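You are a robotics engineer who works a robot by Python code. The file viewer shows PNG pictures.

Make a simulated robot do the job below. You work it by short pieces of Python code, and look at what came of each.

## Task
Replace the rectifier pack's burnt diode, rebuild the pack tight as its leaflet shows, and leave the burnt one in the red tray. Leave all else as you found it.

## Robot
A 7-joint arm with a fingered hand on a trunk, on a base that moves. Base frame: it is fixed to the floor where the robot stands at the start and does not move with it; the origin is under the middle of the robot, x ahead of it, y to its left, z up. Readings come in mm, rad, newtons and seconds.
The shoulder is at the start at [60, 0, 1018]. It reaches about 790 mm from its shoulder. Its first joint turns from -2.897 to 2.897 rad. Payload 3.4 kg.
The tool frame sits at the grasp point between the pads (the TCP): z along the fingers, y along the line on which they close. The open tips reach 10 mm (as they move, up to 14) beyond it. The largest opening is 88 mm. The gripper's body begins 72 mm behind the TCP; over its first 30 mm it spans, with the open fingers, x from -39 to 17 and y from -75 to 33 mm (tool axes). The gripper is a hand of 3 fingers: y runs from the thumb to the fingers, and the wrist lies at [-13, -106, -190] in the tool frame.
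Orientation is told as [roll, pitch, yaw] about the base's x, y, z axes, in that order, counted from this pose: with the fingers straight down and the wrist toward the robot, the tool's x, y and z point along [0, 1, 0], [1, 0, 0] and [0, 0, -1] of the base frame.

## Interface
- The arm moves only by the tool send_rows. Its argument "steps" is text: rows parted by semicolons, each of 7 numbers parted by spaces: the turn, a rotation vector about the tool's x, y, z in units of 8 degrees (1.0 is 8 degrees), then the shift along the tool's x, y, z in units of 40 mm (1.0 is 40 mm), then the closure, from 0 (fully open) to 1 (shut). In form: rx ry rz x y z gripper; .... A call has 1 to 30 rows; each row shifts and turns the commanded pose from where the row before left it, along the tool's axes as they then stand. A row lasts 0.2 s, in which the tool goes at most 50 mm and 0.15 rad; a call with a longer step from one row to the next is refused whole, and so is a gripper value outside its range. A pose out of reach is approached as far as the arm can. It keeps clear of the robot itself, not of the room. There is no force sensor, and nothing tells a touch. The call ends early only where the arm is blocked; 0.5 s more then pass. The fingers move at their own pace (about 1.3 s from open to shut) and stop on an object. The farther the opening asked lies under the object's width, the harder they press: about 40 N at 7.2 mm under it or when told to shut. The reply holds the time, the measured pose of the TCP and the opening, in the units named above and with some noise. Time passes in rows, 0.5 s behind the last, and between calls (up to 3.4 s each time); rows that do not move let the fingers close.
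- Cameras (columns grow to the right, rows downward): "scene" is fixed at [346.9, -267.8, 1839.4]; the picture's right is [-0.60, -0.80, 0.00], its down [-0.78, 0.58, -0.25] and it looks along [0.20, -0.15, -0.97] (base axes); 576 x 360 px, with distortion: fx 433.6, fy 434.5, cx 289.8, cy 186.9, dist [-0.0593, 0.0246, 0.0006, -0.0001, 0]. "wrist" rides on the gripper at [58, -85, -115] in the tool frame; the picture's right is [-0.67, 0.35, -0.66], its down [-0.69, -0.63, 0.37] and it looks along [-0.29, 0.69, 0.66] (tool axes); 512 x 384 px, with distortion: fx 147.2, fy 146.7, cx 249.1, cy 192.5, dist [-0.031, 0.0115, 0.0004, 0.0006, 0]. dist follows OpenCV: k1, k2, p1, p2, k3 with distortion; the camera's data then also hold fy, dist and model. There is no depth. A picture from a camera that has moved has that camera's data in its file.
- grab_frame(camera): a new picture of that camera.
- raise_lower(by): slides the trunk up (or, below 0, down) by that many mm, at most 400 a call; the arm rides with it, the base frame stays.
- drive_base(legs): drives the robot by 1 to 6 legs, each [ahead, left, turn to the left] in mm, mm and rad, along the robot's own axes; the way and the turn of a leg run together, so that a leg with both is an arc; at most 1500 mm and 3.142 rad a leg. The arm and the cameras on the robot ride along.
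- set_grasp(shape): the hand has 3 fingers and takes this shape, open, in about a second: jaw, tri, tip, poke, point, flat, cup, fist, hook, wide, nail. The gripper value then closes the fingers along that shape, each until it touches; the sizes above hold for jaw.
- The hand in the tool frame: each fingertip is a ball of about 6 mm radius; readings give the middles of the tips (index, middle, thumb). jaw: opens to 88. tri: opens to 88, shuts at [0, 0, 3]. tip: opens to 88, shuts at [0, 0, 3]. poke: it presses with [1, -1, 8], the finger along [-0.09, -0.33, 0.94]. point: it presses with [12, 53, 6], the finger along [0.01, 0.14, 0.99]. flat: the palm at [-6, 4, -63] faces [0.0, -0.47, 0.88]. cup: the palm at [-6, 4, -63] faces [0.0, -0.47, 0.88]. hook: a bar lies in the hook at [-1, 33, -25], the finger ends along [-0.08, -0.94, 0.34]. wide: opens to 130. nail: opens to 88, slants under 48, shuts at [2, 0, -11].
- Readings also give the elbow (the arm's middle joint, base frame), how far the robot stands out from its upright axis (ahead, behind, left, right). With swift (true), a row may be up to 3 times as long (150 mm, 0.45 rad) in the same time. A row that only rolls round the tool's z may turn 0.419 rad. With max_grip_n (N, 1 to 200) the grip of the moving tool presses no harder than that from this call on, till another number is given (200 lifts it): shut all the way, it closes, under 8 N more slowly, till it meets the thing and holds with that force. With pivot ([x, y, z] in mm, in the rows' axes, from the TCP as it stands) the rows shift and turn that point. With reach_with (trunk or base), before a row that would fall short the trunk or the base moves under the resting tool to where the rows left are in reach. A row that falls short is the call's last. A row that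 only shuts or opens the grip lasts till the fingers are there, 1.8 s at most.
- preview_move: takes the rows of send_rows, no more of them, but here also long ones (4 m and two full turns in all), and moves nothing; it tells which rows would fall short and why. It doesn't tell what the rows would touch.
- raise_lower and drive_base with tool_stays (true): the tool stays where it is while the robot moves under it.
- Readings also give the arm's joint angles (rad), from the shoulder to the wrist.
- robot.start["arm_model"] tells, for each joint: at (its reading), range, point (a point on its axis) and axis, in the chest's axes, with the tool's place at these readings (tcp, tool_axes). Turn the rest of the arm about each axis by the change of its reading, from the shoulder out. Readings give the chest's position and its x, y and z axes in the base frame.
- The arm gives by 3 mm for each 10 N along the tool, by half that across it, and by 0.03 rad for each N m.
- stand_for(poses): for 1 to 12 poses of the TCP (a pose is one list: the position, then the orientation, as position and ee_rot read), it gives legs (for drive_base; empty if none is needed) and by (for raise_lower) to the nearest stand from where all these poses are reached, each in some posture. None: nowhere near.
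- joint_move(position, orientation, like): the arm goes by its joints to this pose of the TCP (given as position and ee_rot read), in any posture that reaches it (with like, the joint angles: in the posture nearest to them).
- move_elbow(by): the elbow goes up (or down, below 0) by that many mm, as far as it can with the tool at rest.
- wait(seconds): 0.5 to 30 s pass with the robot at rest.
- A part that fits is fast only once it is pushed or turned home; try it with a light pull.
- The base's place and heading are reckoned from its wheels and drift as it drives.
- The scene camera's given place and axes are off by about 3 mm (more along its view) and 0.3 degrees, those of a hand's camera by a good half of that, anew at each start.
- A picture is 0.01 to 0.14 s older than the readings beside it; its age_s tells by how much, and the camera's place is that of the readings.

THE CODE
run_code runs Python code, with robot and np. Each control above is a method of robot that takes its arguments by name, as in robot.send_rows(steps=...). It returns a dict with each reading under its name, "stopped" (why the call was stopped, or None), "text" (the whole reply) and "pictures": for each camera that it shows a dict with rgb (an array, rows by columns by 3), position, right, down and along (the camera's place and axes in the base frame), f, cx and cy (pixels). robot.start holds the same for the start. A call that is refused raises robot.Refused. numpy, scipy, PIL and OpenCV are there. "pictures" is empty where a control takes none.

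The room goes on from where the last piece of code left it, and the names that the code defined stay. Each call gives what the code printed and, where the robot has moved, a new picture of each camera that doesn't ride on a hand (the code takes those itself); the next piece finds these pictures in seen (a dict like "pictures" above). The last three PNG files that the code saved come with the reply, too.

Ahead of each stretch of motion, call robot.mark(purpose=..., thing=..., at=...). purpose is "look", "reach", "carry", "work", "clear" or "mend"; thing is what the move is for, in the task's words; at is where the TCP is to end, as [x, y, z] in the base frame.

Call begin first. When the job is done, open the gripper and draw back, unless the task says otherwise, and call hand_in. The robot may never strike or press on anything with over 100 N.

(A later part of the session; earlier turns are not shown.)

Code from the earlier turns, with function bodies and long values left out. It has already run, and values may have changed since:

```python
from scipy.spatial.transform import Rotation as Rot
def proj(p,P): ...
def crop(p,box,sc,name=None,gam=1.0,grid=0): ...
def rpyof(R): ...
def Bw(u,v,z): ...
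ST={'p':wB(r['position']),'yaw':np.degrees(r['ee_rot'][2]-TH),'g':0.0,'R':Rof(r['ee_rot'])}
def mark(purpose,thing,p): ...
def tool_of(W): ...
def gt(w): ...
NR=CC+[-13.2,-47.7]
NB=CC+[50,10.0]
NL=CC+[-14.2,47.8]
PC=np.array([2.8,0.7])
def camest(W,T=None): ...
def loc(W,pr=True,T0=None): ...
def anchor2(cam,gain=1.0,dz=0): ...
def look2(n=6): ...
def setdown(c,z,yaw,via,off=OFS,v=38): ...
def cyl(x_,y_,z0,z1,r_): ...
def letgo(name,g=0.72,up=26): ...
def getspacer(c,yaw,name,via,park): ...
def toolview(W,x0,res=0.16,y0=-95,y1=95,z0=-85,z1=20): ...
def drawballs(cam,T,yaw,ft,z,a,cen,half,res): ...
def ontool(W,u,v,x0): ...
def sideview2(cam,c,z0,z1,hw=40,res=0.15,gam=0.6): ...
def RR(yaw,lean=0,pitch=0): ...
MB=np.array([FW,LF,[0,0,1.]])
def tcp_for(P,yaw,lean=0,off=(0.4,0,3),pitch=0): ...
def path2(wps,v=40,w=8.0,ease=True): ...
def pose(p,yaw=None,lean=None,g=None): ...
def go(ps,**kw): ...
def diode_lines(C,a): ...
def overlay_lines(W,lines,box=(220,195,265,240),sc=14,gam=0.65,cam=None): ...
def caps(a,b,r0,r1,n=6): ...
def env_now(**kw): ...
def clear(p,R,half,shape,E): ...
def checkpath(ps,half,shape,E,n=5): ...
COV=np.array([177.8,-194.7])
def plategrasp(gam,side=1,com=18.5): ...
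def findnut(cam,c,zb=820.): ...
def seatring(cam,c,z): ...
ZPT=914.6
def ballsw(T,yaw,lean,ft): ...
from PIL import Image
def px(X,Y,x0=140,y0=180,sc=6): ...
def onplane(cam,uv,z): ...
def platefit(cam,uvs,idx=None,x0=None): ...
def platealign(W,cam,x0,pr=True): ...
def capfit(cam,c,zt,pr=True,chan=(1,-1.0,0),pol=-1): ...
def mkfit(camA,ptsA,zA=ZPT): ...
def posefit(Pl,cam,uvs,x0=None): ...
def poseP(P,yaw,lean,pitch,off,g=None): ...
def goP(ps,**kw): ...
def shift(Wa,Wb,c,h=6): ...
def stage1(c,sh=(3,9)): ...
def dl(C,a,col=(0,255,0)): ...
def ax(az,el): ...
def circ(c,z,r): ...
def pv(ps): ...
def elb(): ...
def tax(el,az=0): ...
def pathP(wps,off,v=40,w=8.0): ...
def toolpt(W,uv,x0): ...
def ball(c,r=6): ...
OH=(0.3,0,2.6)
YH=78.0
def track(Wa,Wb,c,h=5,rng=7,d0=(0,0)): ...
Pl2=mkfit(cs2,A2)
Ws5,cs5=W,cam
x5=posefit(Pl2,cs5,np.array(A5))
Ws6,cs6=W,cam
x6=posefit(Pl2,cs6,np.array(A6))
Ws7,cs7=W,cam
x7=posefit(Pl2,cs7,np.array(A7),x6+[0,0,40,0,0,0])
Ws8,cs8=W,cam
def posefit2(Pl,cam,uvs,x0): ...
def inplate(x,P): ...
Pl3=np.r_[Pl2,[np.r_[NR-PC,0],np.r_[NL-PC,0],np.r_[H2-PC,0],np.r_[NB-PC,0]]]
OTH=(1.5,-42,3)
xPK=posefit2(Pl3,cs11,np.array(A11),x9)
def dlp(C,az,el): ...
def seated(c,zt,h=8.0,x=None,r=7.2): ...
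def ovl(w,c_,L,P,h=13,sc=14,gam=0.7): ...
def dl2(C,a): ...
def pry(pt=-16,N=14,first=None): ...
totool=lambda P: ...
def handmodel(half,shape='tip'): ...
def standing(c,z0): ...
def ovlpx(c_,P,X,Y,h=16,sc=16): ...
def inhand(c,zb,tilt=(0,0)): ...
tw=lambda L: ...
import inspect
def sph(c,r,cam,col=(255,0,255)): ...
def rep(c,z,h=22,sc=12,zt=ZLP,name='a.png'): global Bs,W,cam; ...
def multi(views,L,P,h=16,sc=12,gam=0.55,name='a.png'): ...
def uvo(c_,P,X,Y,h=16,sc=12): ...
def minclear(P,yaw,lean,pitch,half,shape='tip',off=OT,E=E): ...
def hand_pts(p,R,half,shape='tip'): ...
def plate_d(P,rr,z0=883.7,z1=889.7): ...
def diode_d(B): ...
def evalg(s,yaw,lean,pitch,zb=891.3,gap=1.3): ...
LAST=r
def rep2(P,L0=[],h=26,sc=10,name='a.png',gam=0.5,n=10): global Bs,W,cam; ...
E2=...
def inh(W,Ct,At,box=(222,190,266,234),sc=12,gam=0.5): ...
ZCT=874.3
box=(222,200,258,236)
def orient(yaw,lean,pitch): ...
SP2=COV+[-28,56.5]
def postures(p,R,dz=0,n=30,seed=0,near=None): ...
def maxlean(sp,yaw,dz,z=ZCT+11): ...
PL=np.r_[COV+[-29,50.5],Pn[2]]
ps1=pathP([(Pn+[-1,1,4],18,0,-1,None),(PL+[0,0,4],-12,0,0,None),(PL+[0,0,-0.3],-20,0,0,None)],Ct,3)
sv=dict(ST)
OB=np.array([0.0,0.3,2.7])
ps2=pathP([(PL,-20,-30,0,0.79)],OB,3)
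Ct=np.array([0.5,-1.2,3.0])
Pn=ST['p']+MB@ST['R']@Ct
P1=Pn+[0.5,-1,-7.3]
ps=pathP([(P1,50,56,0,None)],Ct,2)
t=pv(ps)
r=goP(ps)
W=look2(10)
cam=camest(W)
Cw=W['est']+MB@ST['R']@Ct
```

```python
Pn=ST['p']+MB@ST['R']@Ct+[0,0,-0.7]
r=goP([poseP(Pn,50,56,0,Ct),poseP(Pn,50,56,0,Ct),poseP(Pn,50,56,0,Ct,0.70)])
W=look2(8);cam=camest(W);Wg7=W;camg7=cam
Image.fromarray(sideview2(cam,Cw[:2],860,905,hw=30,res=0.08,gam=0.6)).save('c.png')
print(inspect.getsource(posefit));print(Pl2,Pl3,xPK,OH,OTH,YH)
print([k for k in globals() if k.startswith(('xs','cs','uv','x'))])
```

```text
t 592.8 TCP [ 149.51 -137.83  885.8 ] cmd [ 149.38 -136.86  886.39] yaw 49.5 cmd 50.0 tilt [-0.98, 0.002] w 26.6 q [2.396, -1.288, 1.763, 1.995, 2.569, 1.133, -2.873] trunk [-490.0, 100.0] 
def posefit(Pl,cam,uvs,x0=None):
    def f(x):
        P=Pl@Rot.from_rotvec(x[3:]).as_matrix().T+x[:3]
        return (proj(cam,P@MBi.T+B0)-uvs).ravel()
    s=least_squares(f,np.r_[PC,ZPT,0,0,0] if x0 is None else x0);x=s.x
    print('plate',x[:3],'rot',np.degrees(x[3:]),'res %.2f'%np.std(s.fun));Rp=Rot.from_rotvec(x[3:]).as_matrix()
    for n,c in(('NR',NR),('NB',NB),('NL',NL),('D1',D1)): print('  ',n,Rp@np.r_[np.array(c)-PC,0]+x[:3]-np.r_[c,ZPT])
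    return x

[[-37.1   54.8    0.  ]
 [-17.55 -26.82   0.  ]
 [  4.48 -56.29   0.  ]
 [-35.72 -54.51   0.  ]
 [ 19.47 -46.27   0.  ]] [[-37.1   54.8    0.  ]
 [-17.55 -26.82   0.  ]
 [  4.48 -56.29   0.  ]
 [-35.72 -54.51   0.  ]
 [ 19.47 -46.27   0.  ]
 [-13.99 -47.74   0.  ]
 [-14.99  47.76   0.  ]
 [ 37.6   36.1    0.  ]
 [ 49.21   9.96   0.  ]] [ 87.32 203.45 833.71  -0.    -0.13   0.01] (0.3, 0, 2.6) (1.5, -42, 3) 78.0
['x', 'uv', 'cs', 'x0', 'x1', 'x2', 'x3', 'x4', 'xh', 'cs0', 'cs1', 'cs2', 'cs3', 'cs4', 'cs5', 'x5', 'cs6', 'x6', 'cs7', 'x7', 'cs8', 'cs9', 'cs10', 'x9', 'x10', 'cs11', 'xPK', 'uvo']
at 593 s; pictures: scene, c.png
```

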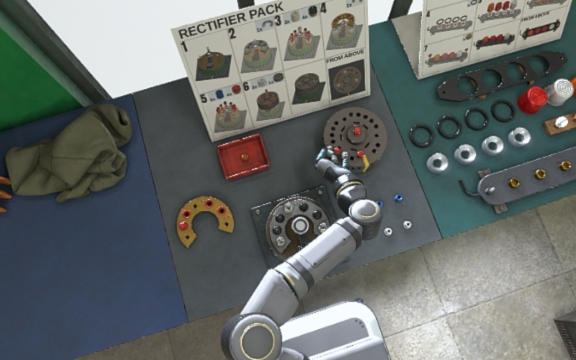

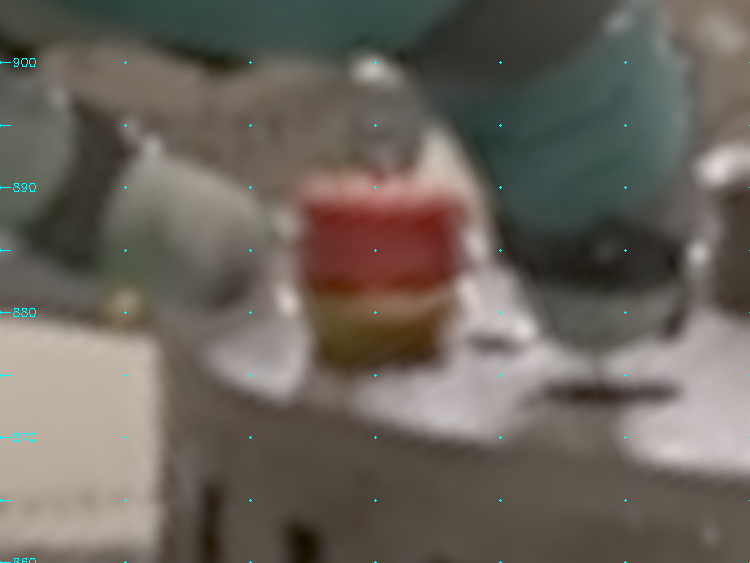

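```python
OH=np.array(OH,float)
Rp=Rot.from_rotvec(xPK[3:]).as_matrix()
H4=xPK[:3]+Rp@Pl3[4];H2=xPK[:3]+Rp@Pl3[7];HM=(H4+H2)/2;print(H4,H2,np.linalg.norm(H2-H4))
mark('reach','brass plate',HM)
Pn=ST['p']+MB@ST['R']@OH;zt=(MB@ST['R'])[:,2]
ps=pathP([(Pn-zt*10+[0,0,10],50,54,0,0.68,10),(np.array([135,-95,950]),56,28,0,0.5),(np.array([120,60,955]),70,4,0,0.25),(HM+[0,-6,45],78,0,0,0.215),(HM+[0,0,17],78,0,0,0.215,12)],OH,30)
E3=dict(E2);E3['d2s']=(SP2,7.7,874,895)
checkpath(ps,22,'tip',E3);t=pv(ps);print(len(ps),t);assert t.startswith('every')
r=goP(ps);print(r['fingertips'],r['width'],'short' in r['text'])
W=look2(10);cam=camest(W);print(W['est']-W['cmd']);Wh0=W;camh0=cam
def plateL(x):
    R_=Rot.from_rotvec(x[3:]).as_matrix();L=[]
    for c,r_ in((Pl3[4],6.0),(Pl3[7],6.0),(Pl3[5],4.9),(Pl3[6],4.9),(Pl3[8],4.9),(np.array([45.5,-22.3,0]),6),(np.array([13,49.2,0]),7.7)): L.append((circ(c,0,r_)@R_.T+x[:3],(0,255,0)))
    t=np.radians(np.linspace(-123.5,124,80))
    for r_ in(32.3,65.8): L.append((np.stack([r_*np.cos(t),r_*np.sin(t),0*t],1)@R_.T+x[:3],(0,255,255)))
    return L
Bs=W['est']+np.array(r['fingertips'])@(MB@ST['R']).T;print(Bs)
Image.fromarray(np.hstack([ovl(W,cam,[],xPK[:3]+[5,-15,0],h=75,sc=5),ovl(W,cam,plateL(xPK)+sph(Bs[0],6,cam)+sph(Bs[2],6,cam),xPK[:3]+[5,-15,0],h=75,sc=5)])).save('a.png')
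```

```text
[106.98 157.34 836.49] [124.31 239.85 838.63] 84.34432547679893
  clearance [(('index', 'cover'), 7.8, 0), (('thumb', 'cover'), 7.9, 0), (('index', 'd2s'), 8.5, 0), (('thumb', 'd2s'), 8.6, 0), (('middle', 'd2s'), 13.1, 0)]
20 every row is in reach
t 597.2 TCP [119.84 198.06 856.1 ] cmd [115.93 198.53 857.16] yaw 77.0 cmd 78.0 tilt [0.005, 0.001] w 68.4 q [2.316, -1.234, 1.901, 1.258, 1.785, 1.484, -1.763] trunk [-490.0, 100.0] 
[[-0.3, 40.4, 2.4], [-7.0, -2.7, -39.8], [0.0, -41.2, 1.7]] 68.4 False
[ 3.53 -0.    0.33]
[[128.16 237.99 855.09]
 [125.75 194.43 897.29]
 [110.9  158.23 855.79]]
at 597 s; pictures: scene, a.png
```

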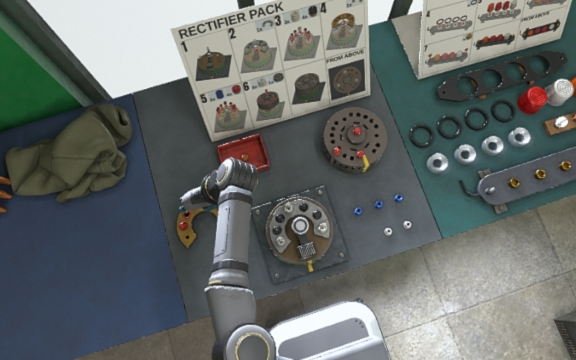

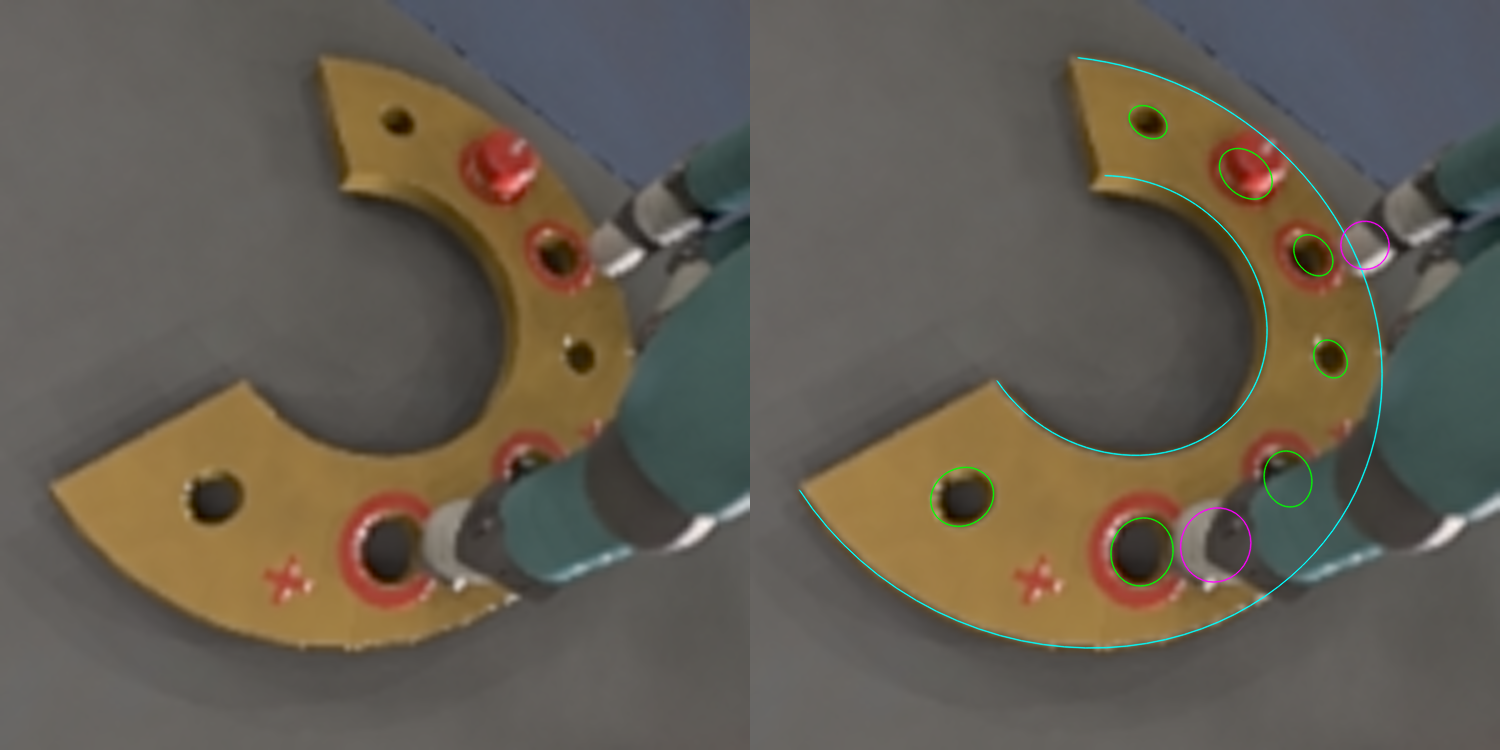

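```python
print(W['yawerr'],LAST['ee_rot'])
ST.update(p=W['est'].copy(),yaw=77.0,R=RR(77.0))
OHm=np.array([-0.15,-0.4,2.05])
ps=pathP([(HM+[0,0,7],78.2,0,-1.5,0.215),(HM+[0,0,-3.0],78.2,0,-1.5,0.215,2.5)],OHm,4)
r=goP(ps);print(r['fingertips'],r['width'])
def platerep(x,h=75,sc=5,c=None,name='a.png'):
    global Bs
    Bs=cam['true']+np.array(LAST['fingertips'])@(MB@ST['R']).T
    print('balls in plate',inplate(x,Bs[2])-Pl3[4],inplate(x,Bs[0])-Pl3[7])
    c=x[:3]+[5,-15,0] if c is None else c
    Image.fromarray(np.hstack([ovl(W,cam,[],c,h=h,sc=sc),ovl(W,cam,plateL(x)+sph(Bs[0],6,cam)+sph(Bs[2],6,cam),c,h=h,sc=sc)])).save(name)
W=look2(10);cam=camest(W);cam['true']=W['est'];print(W['est']-W['cmd']);platerep(xPK,h=85,sc=4)
```

```text
-0.7985272847858482 [0.005, 0.001, 1.011]
t 599.2 TCP [115.12 199.18 836.1 ] cmd [115.57 198.97 836.62] yaw 78.6 cmd 78.2 tilt [0.002, -0.023] w 68.4 q [2.314, -1.255, 1.937, 1.297, 1.82, 1.471, -1.84] trunk [-490.0, 100.0] 
[[-0.3, 40.4, 2.4], [-7.0, -2.7, -39.8], [0.0, -41.2, 1.7]] 68.4
[-0.96  0.52  0.52]
balls in plate [-1.04  1.88 -2.  ] [-1.51 -0.82 -2.66]
at 599 s; pictures: scene, a.png
```

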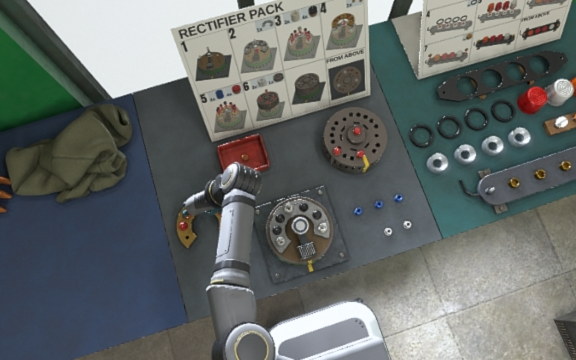

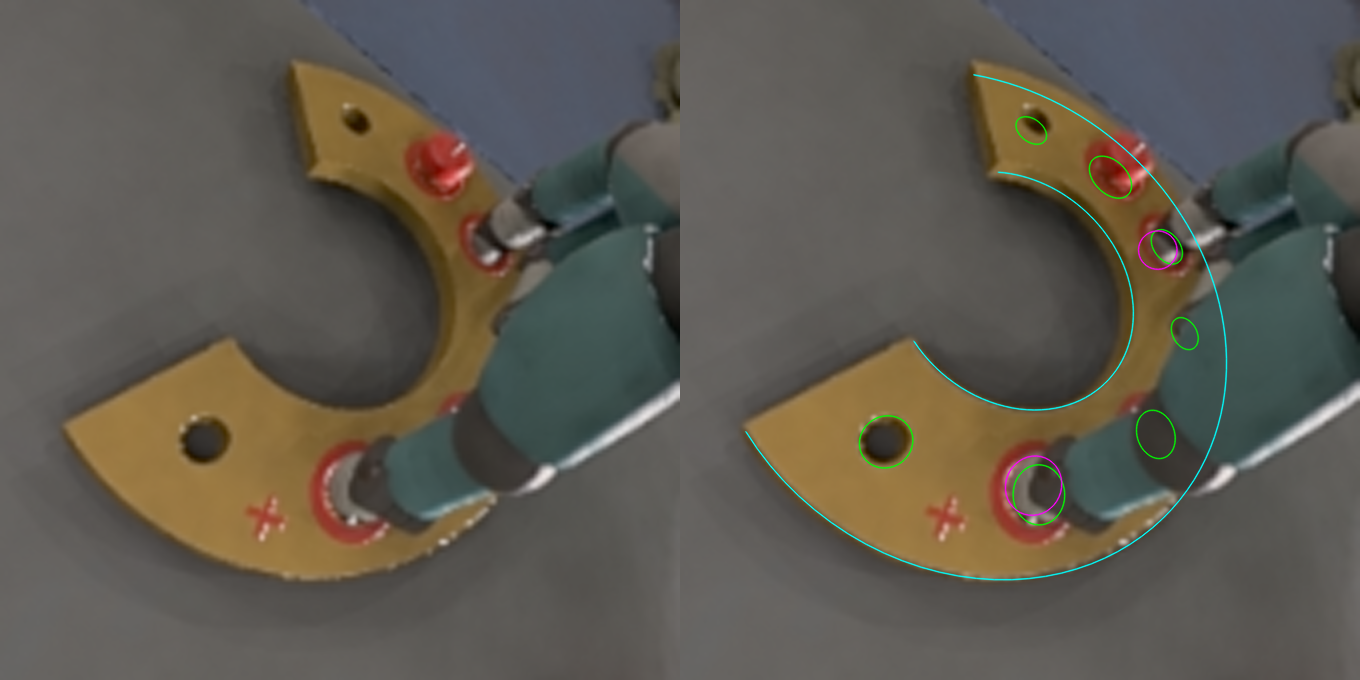

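```python
Wh1=W
bx=(120,130,290,310)
Image.fromarray(np.hstack([crop(w,bx,3,gam=0.7,grid=20) for w in (Wh1,Ws7,Ws8)])).save('a.png')
for nm,w,c_,x in (('5',Ws5,cs5,x5),('6',Ws6,cs6,x6),('7',Ws7,cs7,x7)):
    Pt,Rt=tool_of(w);print(nm,x[:3],np.degrees(x[3:]),c_.get('true'),np.degrees(rpyof(Rt)))
bx2=(175,150,275,290)
Image.fromarray(np.hstack([crop(w,bx2,5,gam=0.7,grid=20) for w in (Wh1,Ws7,Ws5)])).save('b.png')
```

```text
5 [  2.21   0.82 931.8 ] [1.43 0.76 0.24] [ 31.95  -4.19 931.14] [ 9.94  0.02 58.73]
6 [  1.88   1.07 932.23] [ 1.07  3.49 -0.26] [ 31.93  -4.56 931.43] [ 9.84  0.02 58.78]
7 [  2.43   1.2  972.24] [ 0.78 -2.39  0.17] [ 32.38  -3.73 971.81] [ 7.57 -0.17 59.26]
at 599 s; pictures: a.png, b.png
```

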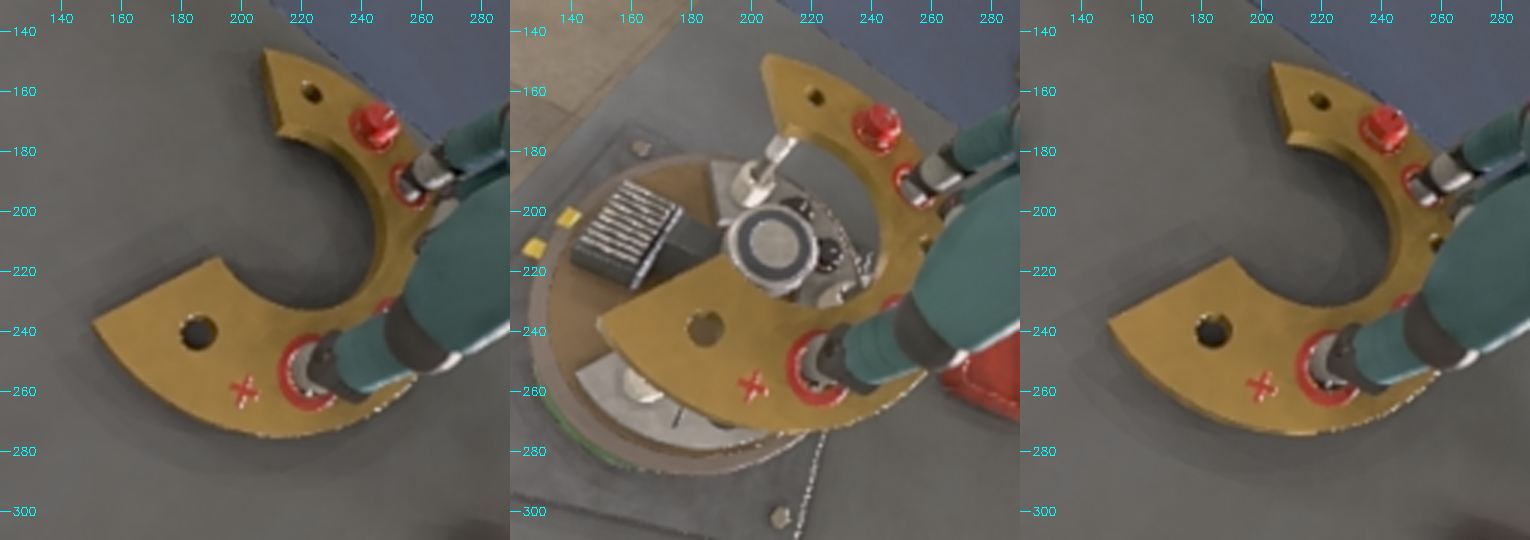

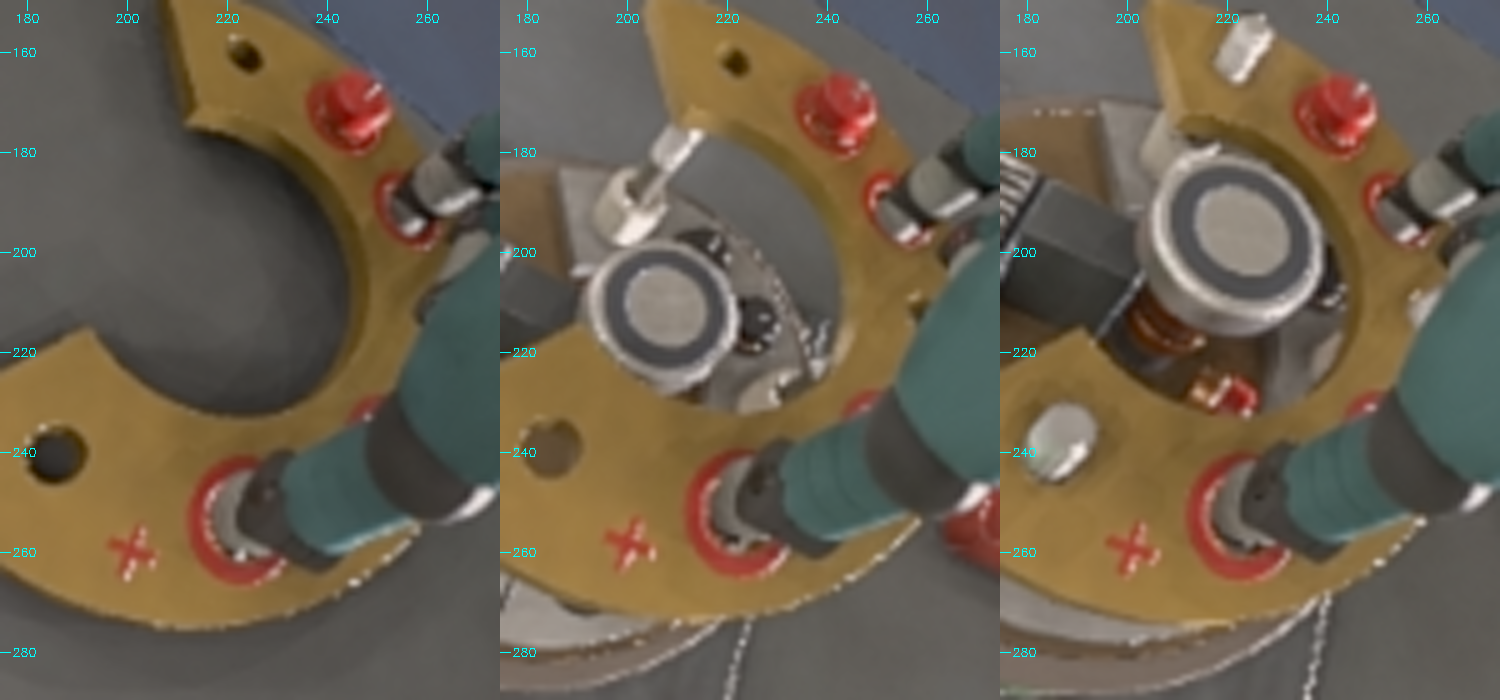

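```python
Pn=ST['p']+MB@ST['R']@OHm
r=goP([poseP(Pn,78.2,0,-1.5,OHm,0.27),poseP(Pn,78.2,0,-1.5,OHm,0.27)],max_grip_n=12);print(r['fingertips'],r['width'])
mark('carry','brass plate',np.r_[PC+[29,-4.6],915])
ps=pathP([(Pn+[0,0,6],78.2,-1,-1.2,None,3),(Pn+[0,0,22],78.2,-7,-0.5,None)],OHm,5)
r=goP(ps);print(r['fingertips'],r['width'])
W=look2(10);cam=camest(W);cam['true']=W['est'];print(W['est']-W['cmd']);Wh2=W;camh2=cam
Image.fromarray(np.hstack([crop(w,bx2,5,gam=0.7,grid=20) for w in (Wh2,Ws7,Ws8)])).save('b.png')
Image.fromarray(crop(W,(140,135,280,285),7,gam=0.7,grid=10)).save('a.png')
```

```text
t 600.2 TCP [115.56 199.43 836.  ] cmd [115.57 198.97 836.62] yaw 78.6 cmd 78.2 tilt [0.002, -0.024] w 67.0 q [2.316, -1.257, 1.937, 1.293, 1.822, 1.471, -1.84] trunk [-490.0, 100.0] 
[[-0.3, 38.3, 4.2], [-6.7, -3.0, -45.0], [0.5, -38.0, 3.0]] 67.0
t 602.0 TCP [115.49 199.62 856.7 ] cmd [115.82 198.95 858.62] yaw 78.5 cmd 78.2 tilt [0.122, -0.011] w 67.0 q [2.414, -1.258, 1.946, 1.124, 1.765, 1.574, -1.677] trunk [-490.0, 100.0] 
[[-0.3, 38.3, 4.2], [-6.2, -1.8, -49.3], [0.5, -38.0, 3.0]] 67.0
[-0.77  0.98 -1.55]
at 602 s; pictures: scene, b.png, a.png
```

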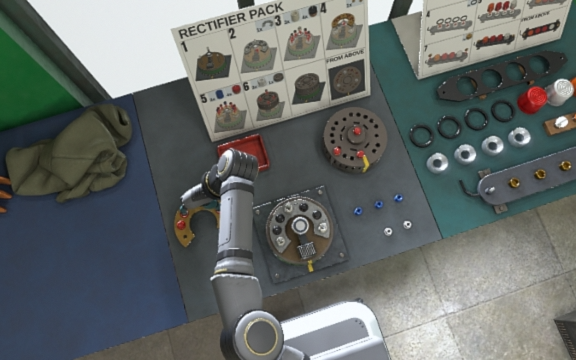

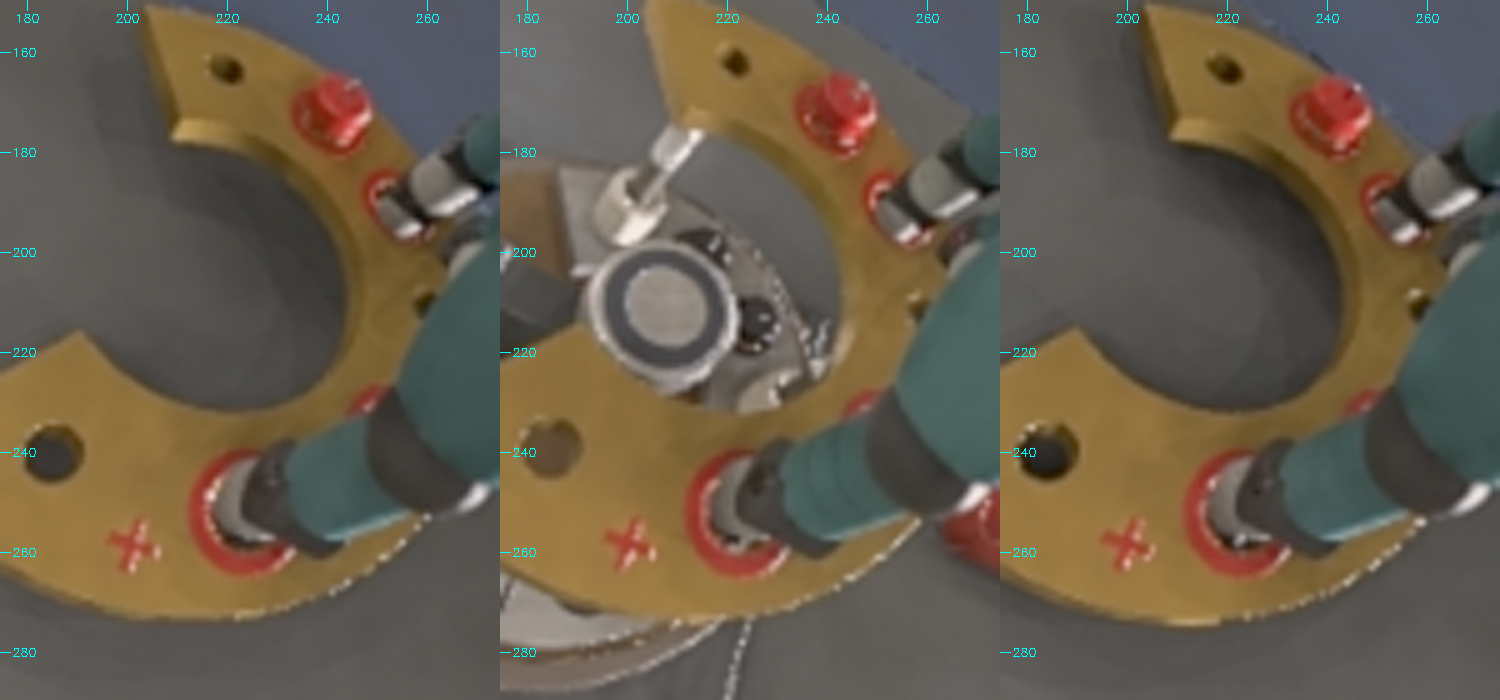

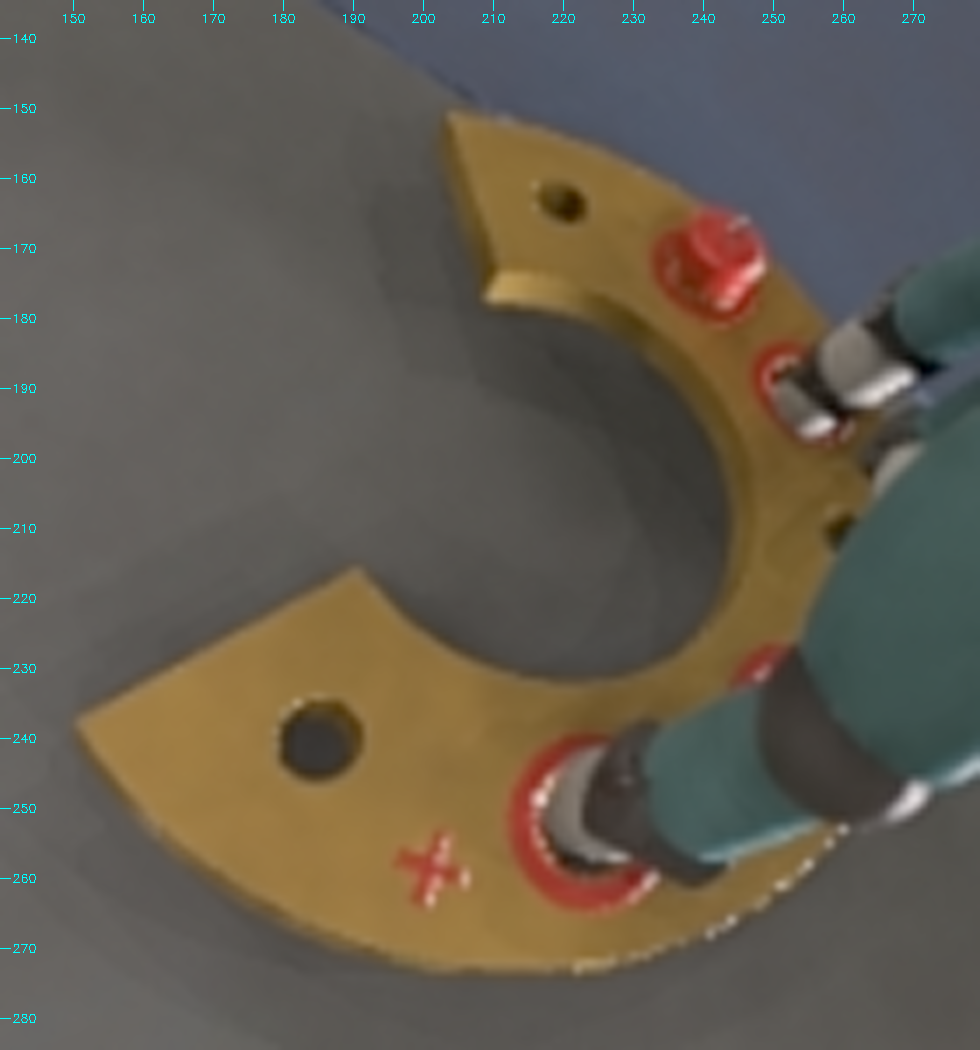

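```python
uvs=np.array([[203.8,150.6],[190.2,215.6],[201.3,258.6],[150.3,237.6],[223.5,252],[185.3,240.3],[219.8,163.4]])
xa=posefit2(Pl3[:7],cam,uvs,xPK+[0,0,22,0,0,0])
ST['p']=W['est'].copy()
Rb=MB@ST['R'];OC=(xa[:3]-ST['p'])@Rb;print('plate centre in tool',OC)
Pn=xa[:3]
ps=pathP([(Pn+[-8,-15,60],78.2,-8,-0.5,None),(np.r_[PC+[22,85],968],78.2,-9,-0.5,None),(np.r_[PC,962],78.2,-9,-0.5,None,10)],OC,18)
t=pv(ps);print(len(ps),t);assert t.startswith('every')
for p in ps[::2]: print((p[0]+MB@p[3]@OC).round())
```

```text
plate [ 85.6  204.9  854.58] rot [-0.22 -4.92  1.21] res 0.52
plate centre in tool [29.32 -1.21  6.1 ]
21 every row is in reach
[ 85. 204. 863.]
[ 81. 197. 898.]
[ 72. 180. 927.]
[ 58. 154. 945.]
[ 42. 125. 959.]
[ 28.  94. 967.]
[ 20.  72. 968.]
[ 14.  53. 968.]
[  9.  34. 967.]
[  4.  15. 965.]
[  3.   1. 962.]
at 602 s; pictures: scene
```

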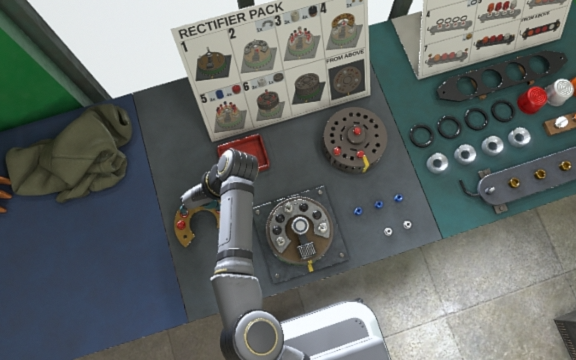

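```python
ps=pathP([(Pn+[-8,-13,62],78,-9,-0.5,None),(np.r_[PC+[26,95],970],77.3,-11,-0.5,None),(np.r_[PC,960],77.2,-11,-0.5,None,10)],OC,18)
t=pv(ps);print(len(ps),t);assert t.startswith('every')
r=goP(ps);print(r['fingertips'],r['width'],'short' in r['text'])
W=look2(12);cam=loc(W);Wh3=W;camh3=cam
Image.fromarray(crop(W,(140,135,280,285),7,gam=0.7,grid=10)).save('a.png')
```

```text
22 every row is in reach
t 606.7 TCP [ 34.06  -6.16 961.  ] cmd [ 32.26  -4.81 960.4 ] yaw 77.7 cmd 77.2 tilt [0.197, -0.012] w 66.7 q [2.646, -0.887, 1.904, 1.438, 1.326, 1.885, -2.005] trunk [-490.0, 100.0] 
[[-0.3, 38.3, 4.2], [-6.2, -1.8, -49.3], [0.5, -38.0, 3.0]] 66.7 False
  loc [ 34.16  -5.18 961.09] vs cmd [ 1.9  -0.37  0.68] vs est [0.43 0.5  0.  ] [(np.float64(9.78), 48), (np.float64(14.77), 45)]
at 607 s; pictures: scene, a.png
```

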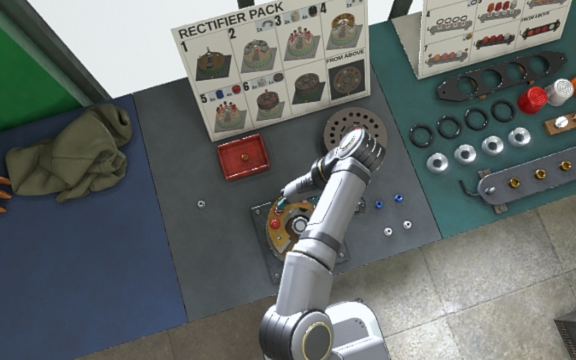

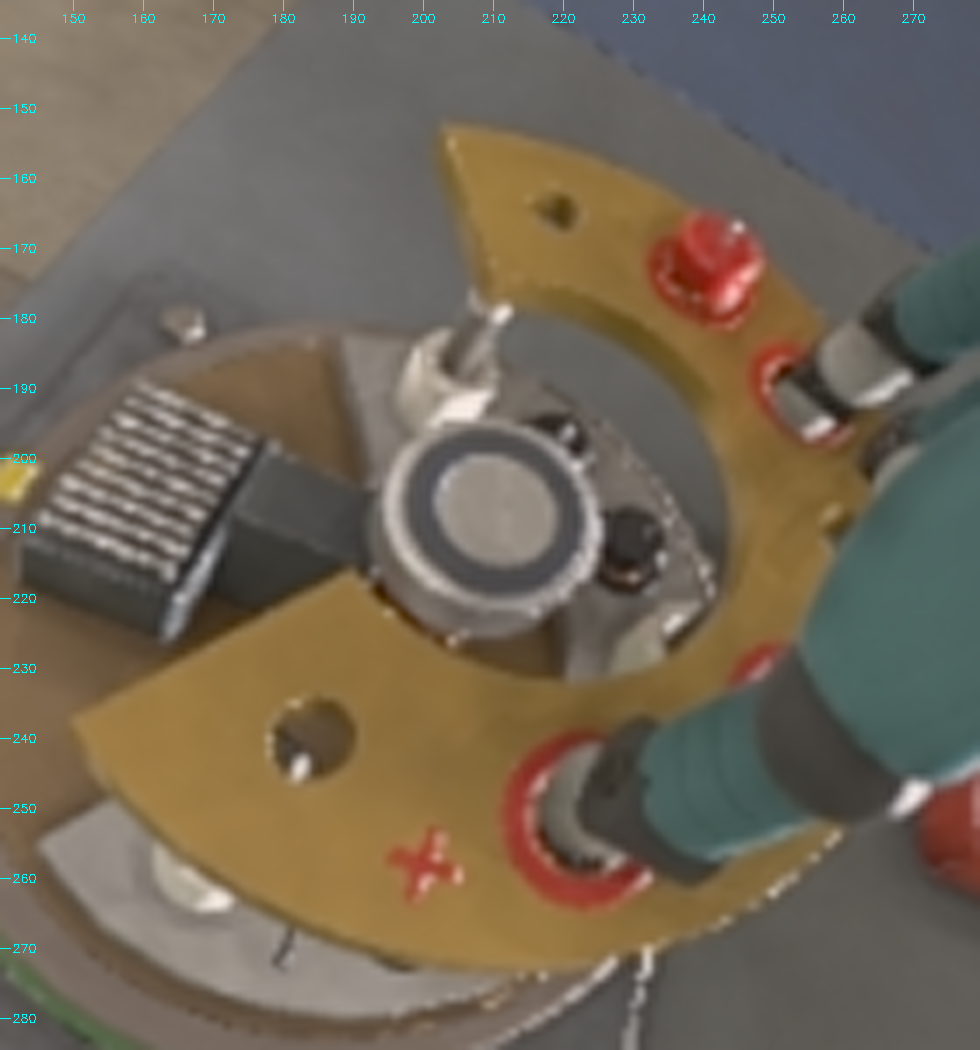

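```python
def q7(X,Y): return [X/7+139.5,Y/7+134.5]
uvs=np.array([q7(443,124),q7(349,570),q7(425,866),q7(70,720),q7(580,820),q7(314,738),q7(557,211)])
xa=posefit2(Pl3[:7],cam,uvs,np.r_[PC,960,0,0,0])
def holes(x):
    R_=Rot.from_rotvec(x[3:]).as_matrix()
    for n,i,c in(('NR',5,NR),('NL',6,NL),('NB',8,NB)): print('  ',n,x[:3]+R_@(Pl3[i]-[0,0,6])-np.r_[c,945.5])
holes(xa)
def studsL(): return [(circ(c,945.5,4),(255,0,255)) for c in(NR,NL,NB)]+[(circ(c,908.6,8),(255,0,255)) for c in(NR,NL,NB)]
Image.fromarray(overlay_lines(W,plateL(xa)+studsL(),(140,135,280,285),7,0.7,cam)).save('a.png')
```

```text
plate [  4.24   0.57 958.92] rot [-0.09 -1.8   0.05] res 0.55
   NR [ 1.67 -0.15  7.07]
   NL [ 1.59 -0.16  6.88]
   NB [ 1.59 -0.1   8.95]
at 607 s; pictures: a.png
```

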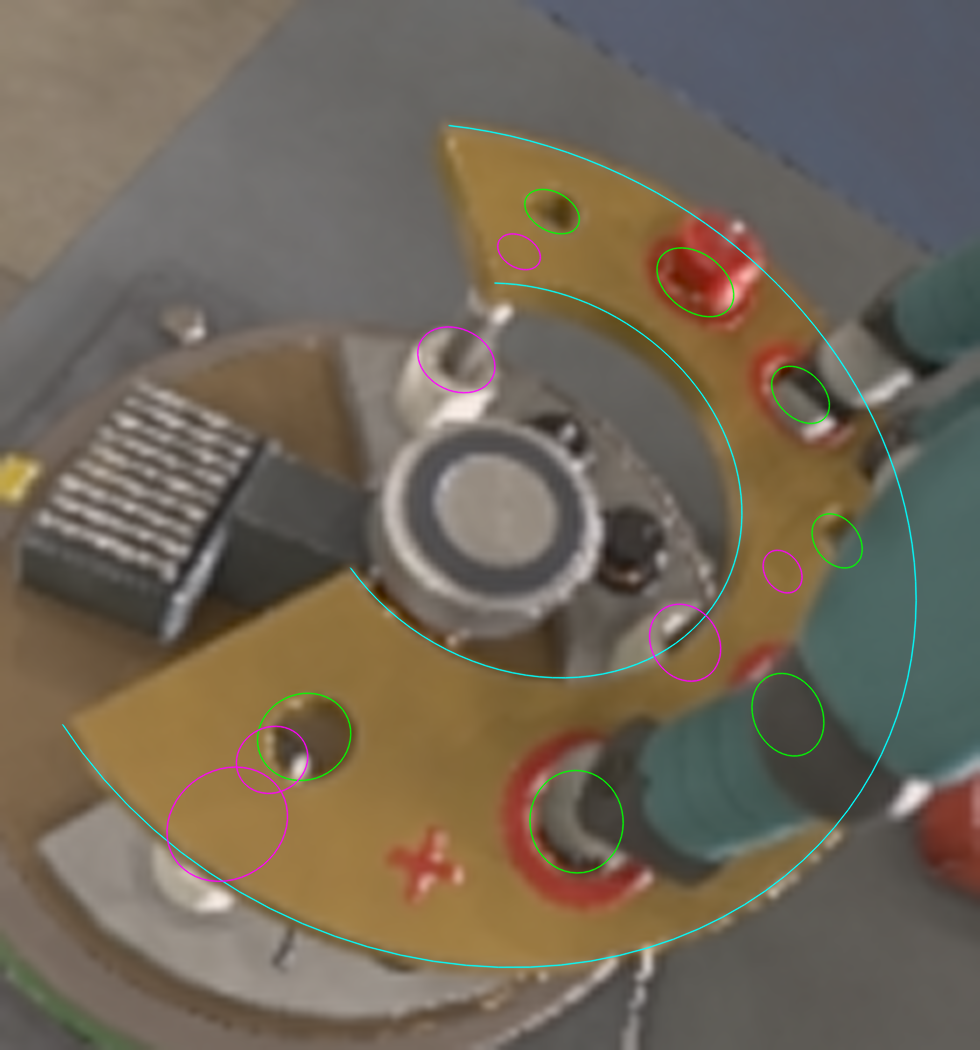

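```python
print(onplane(cam,uvs[5],958.5)[:2]-NR,onplane(cam,uvs[6],958.4)[:2]-NL)
Pn=ST['p']+MB@ST['R']@OC
r=goP(pathP([(Pn+[-2.2,0.25,-5.5],77.2,-11.5,-0.5,None)],OC,2.5))
W=look2(12);cam=loc(W);Wh4=W;camh4=cam
Image.fromarray(overlay_lines(W,studsL(),(140,135,280,285),7,0.7,cam)).save('a.png')
```

```text
[2.46 0.01] [2.06 0.48]
t 607.9 TCP [ 31.75  -6.54 954.6 ] cmd [ 30.06  -4.56 954.64] yaw 77.8 cmd 77.2 tilt [0.202, -0.009] w 66.7 q [2.646, -0.895, 1.909, 1.452, 1.326, 1.88, -2.014] trunk [-490.0, 100.0] 
  loc [ 32.35  -4.98 954.92] vs cmd [ 2.29 -0.42  0.27] vs est [0.33 1.22 0.  ] [(np.float64(9.77), 48), (np.float64(14.76), 45)]
at 608 s; pictures: scene, a.png
```

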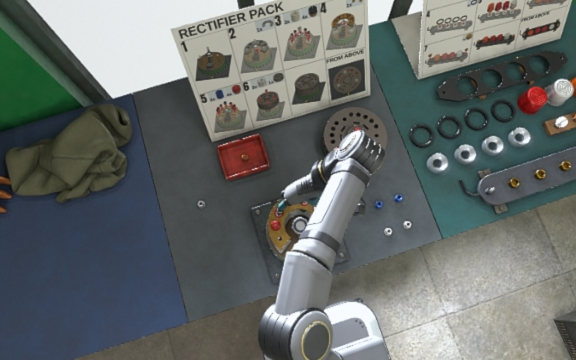

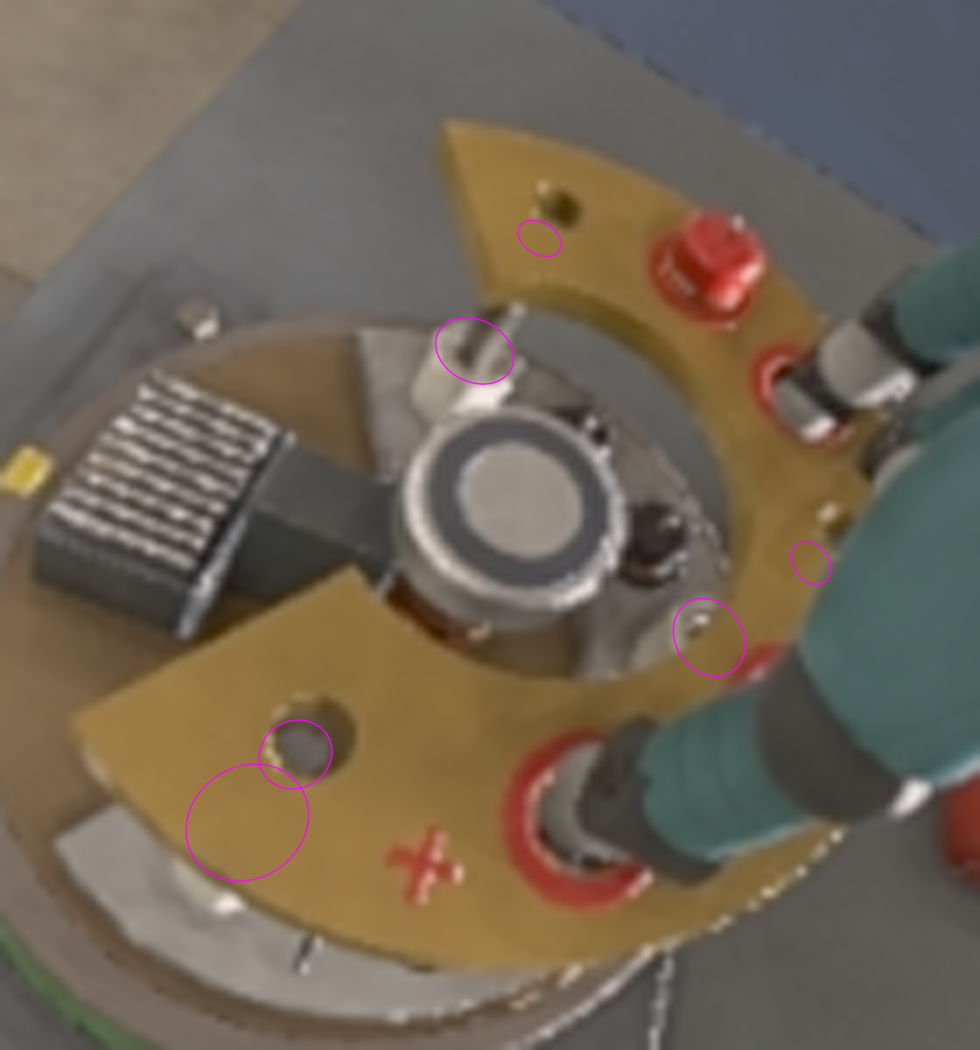

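```python
uvs=np.array([q7(446,119),q7(351,568),q7(425,865),q7(72,719),q7(581,819),q7(314,737),q7(558,206)])
xb=posefit2(Pl3[:7],cam,uvs,np.r_[PC,955,0,0,0]);holes(xb)
for z in(952,953,954): print(z,onplane(cam,uvs[5],z)[:2]-NR,onplane(cam,uvs[6],z)[:2]-NL)
def at_px(c_,P): return proj(c_,Bw(*P))
# the same features when the plate was on the studs (earlier picture)
Image.fromarray(np.hstack([overlay_lines(Ws5,plateL(x5)+studsL(),(140,135,280,285),5,0.7,cs5),overlay_lines(W,plateL(xb)+studsL(),(140,135,280,285),5,0.7,cam)])).save('a.png')
```

```text
plate [  2.42   0.94 953.48] rot [ 0.67 -1.27  0.1 ] res 0.50
   NR [-0.15  0.29  1.11]
   NL [-0.33  0.28  2.2 ]
   NB [-0.28  0.39  3.18]
952 [0.64 0.49] [0.01 2.63]
953 [0.58 0.18] [-0.03  1.55]
954 [ 0.52 -0.13] [-0.08  0.47]
at 608 s; pictures: a.png
```

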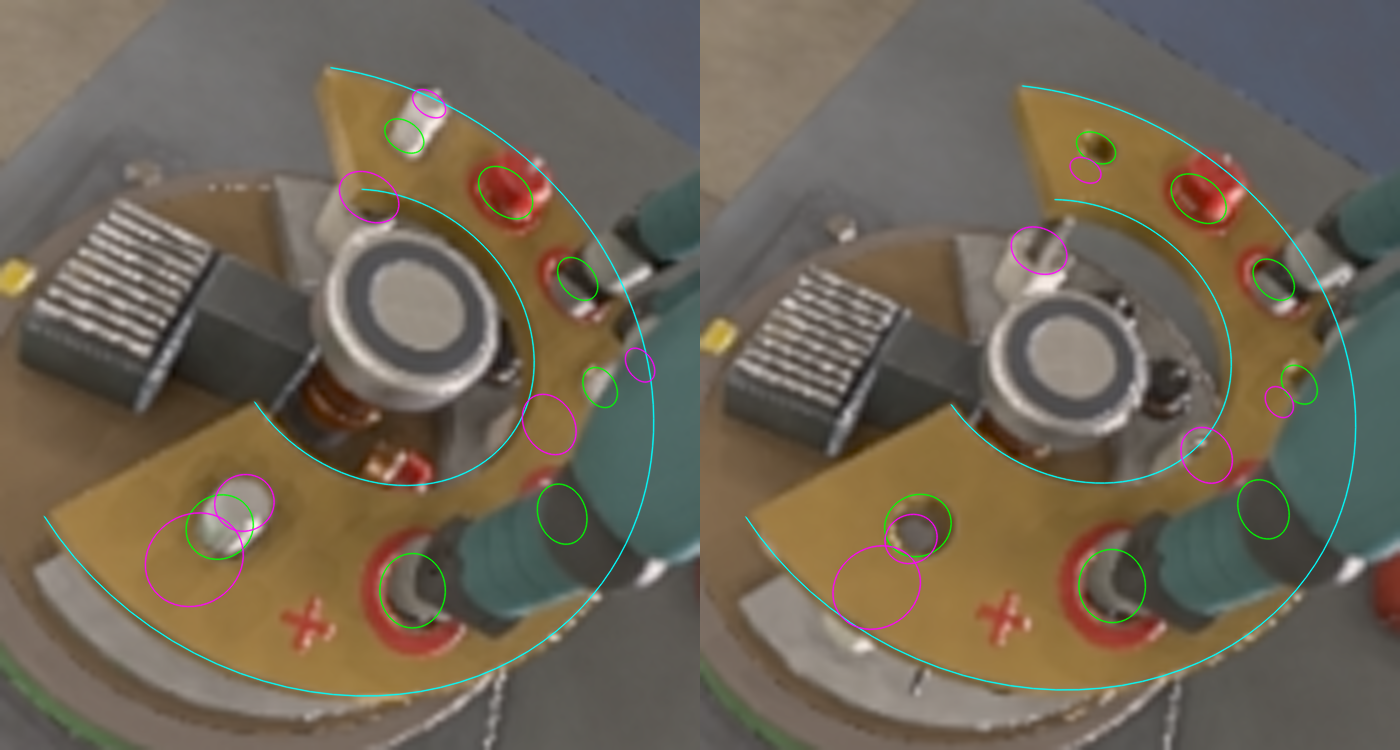

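```python
Pn=ST['p']+MB@ST['R']@OC
r=goP(pathP([(Pn+[-0.2,-0.3,-6.5],77.2,-11.5,-0.5,None)],OC,1.5));print(r['fingertips'])
W=look2(12);cam=loc(W);Wh5=W;camh5=cam
Image.fromarray(overlay_lines(W,studsL()[:3],(140,135,280,285),7,0.7,cam)).save('a.png')
```

```text
t 609.5 TCP [ 31.78  -6.   947.6 ] cmd [ 29.86  -4.86 948.14] yaw 77.8 cmd 77.2 tilt [0.204, -0.009] w 66.7 q [2.644, -0.902, 1.913, 1.464, 1.328, 1.871, -2.026] trunk [-490.0, 100.0] 
[[-0.3, 38.3, 4.2], [-6.2, -1.8, -49.3], [0.8, -38.0, 3.3]]
  loc [ 31.62  -4.71 948.58] vs cmd [1.76 0.15 0.44] vs est [0.22 1.37 0.  ] [(np.float64(9.68), 48), (np.float64(14.78), 46)]
at 609 s; pictures: scene, a.png
```

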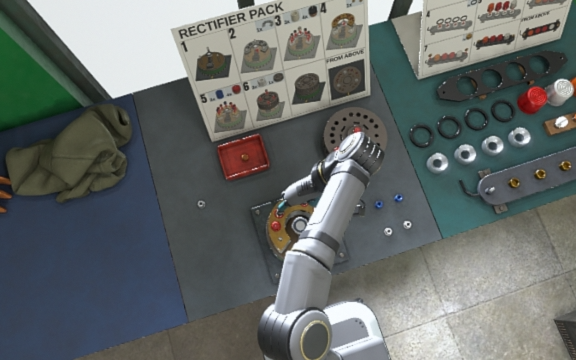

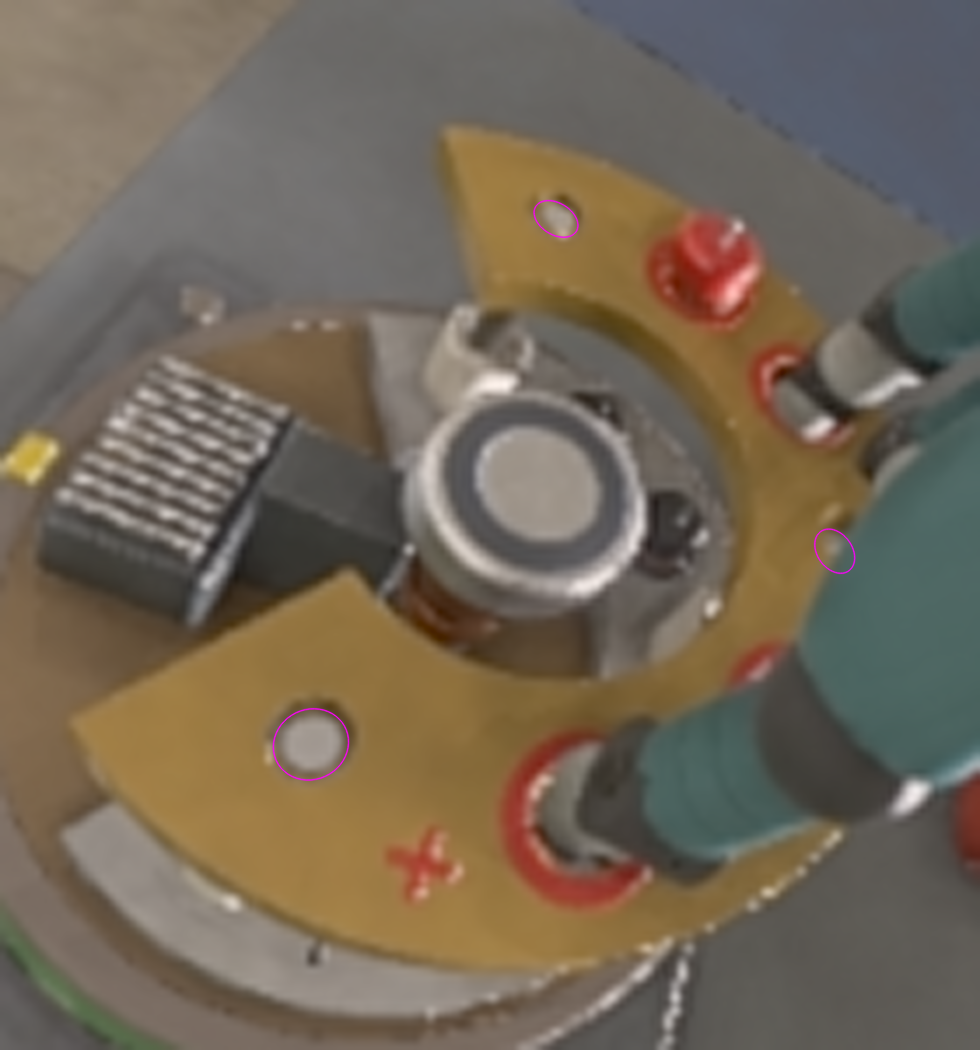

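```python
OHg=np.array([0.25,0.15,3.7])
Pn=ST['p']+MB@ST['R']@OHg;PHh=Pn+[0,0,-33.2]
ps=pathP([(PHh+[0.1,0,14],77.2,-11,-0.3,None,4),(PHh+[0.1,0,7],77.2,-1,0,None,2)],OHg,4)
r=goP(ps);print(r['fingertips'])
W=look2(12);cam=loc(W);Wh6=W;camh6=cam
Image.fromarray(overlay_lines(W,plateL(np.r_[PC,ZPT+7,0,0,0]),(140,125,290,285),6,0.7,cam)).save('a.png')
```

```text
t 611.8 TCP [ 31.12  -6.55 924.2 ] cmd [ 29.32  -4.68 922.06] yaw 77.7 cmd 77.2 tilt [0.017, -0.009] w 66.4 q [2.519, -0.855, 1.864, 1.681, 1.37, 1.689, -2.224] trunk [-490.0, 100.0] 
[[0.3, 37.3, 3.3], [-7.1, -1.9, -49.7], [0.3, -37.3, 2.9]]
  loc [ 30.79  -4.47 924.12] vs cmd [1.47 0.21 2.06] vs est [-0.63  1.44  0.  ] [(np.float64(9.67), 48), (np.float64(14.86), 48)]
at 612 s; pictures: scene, a.png
```

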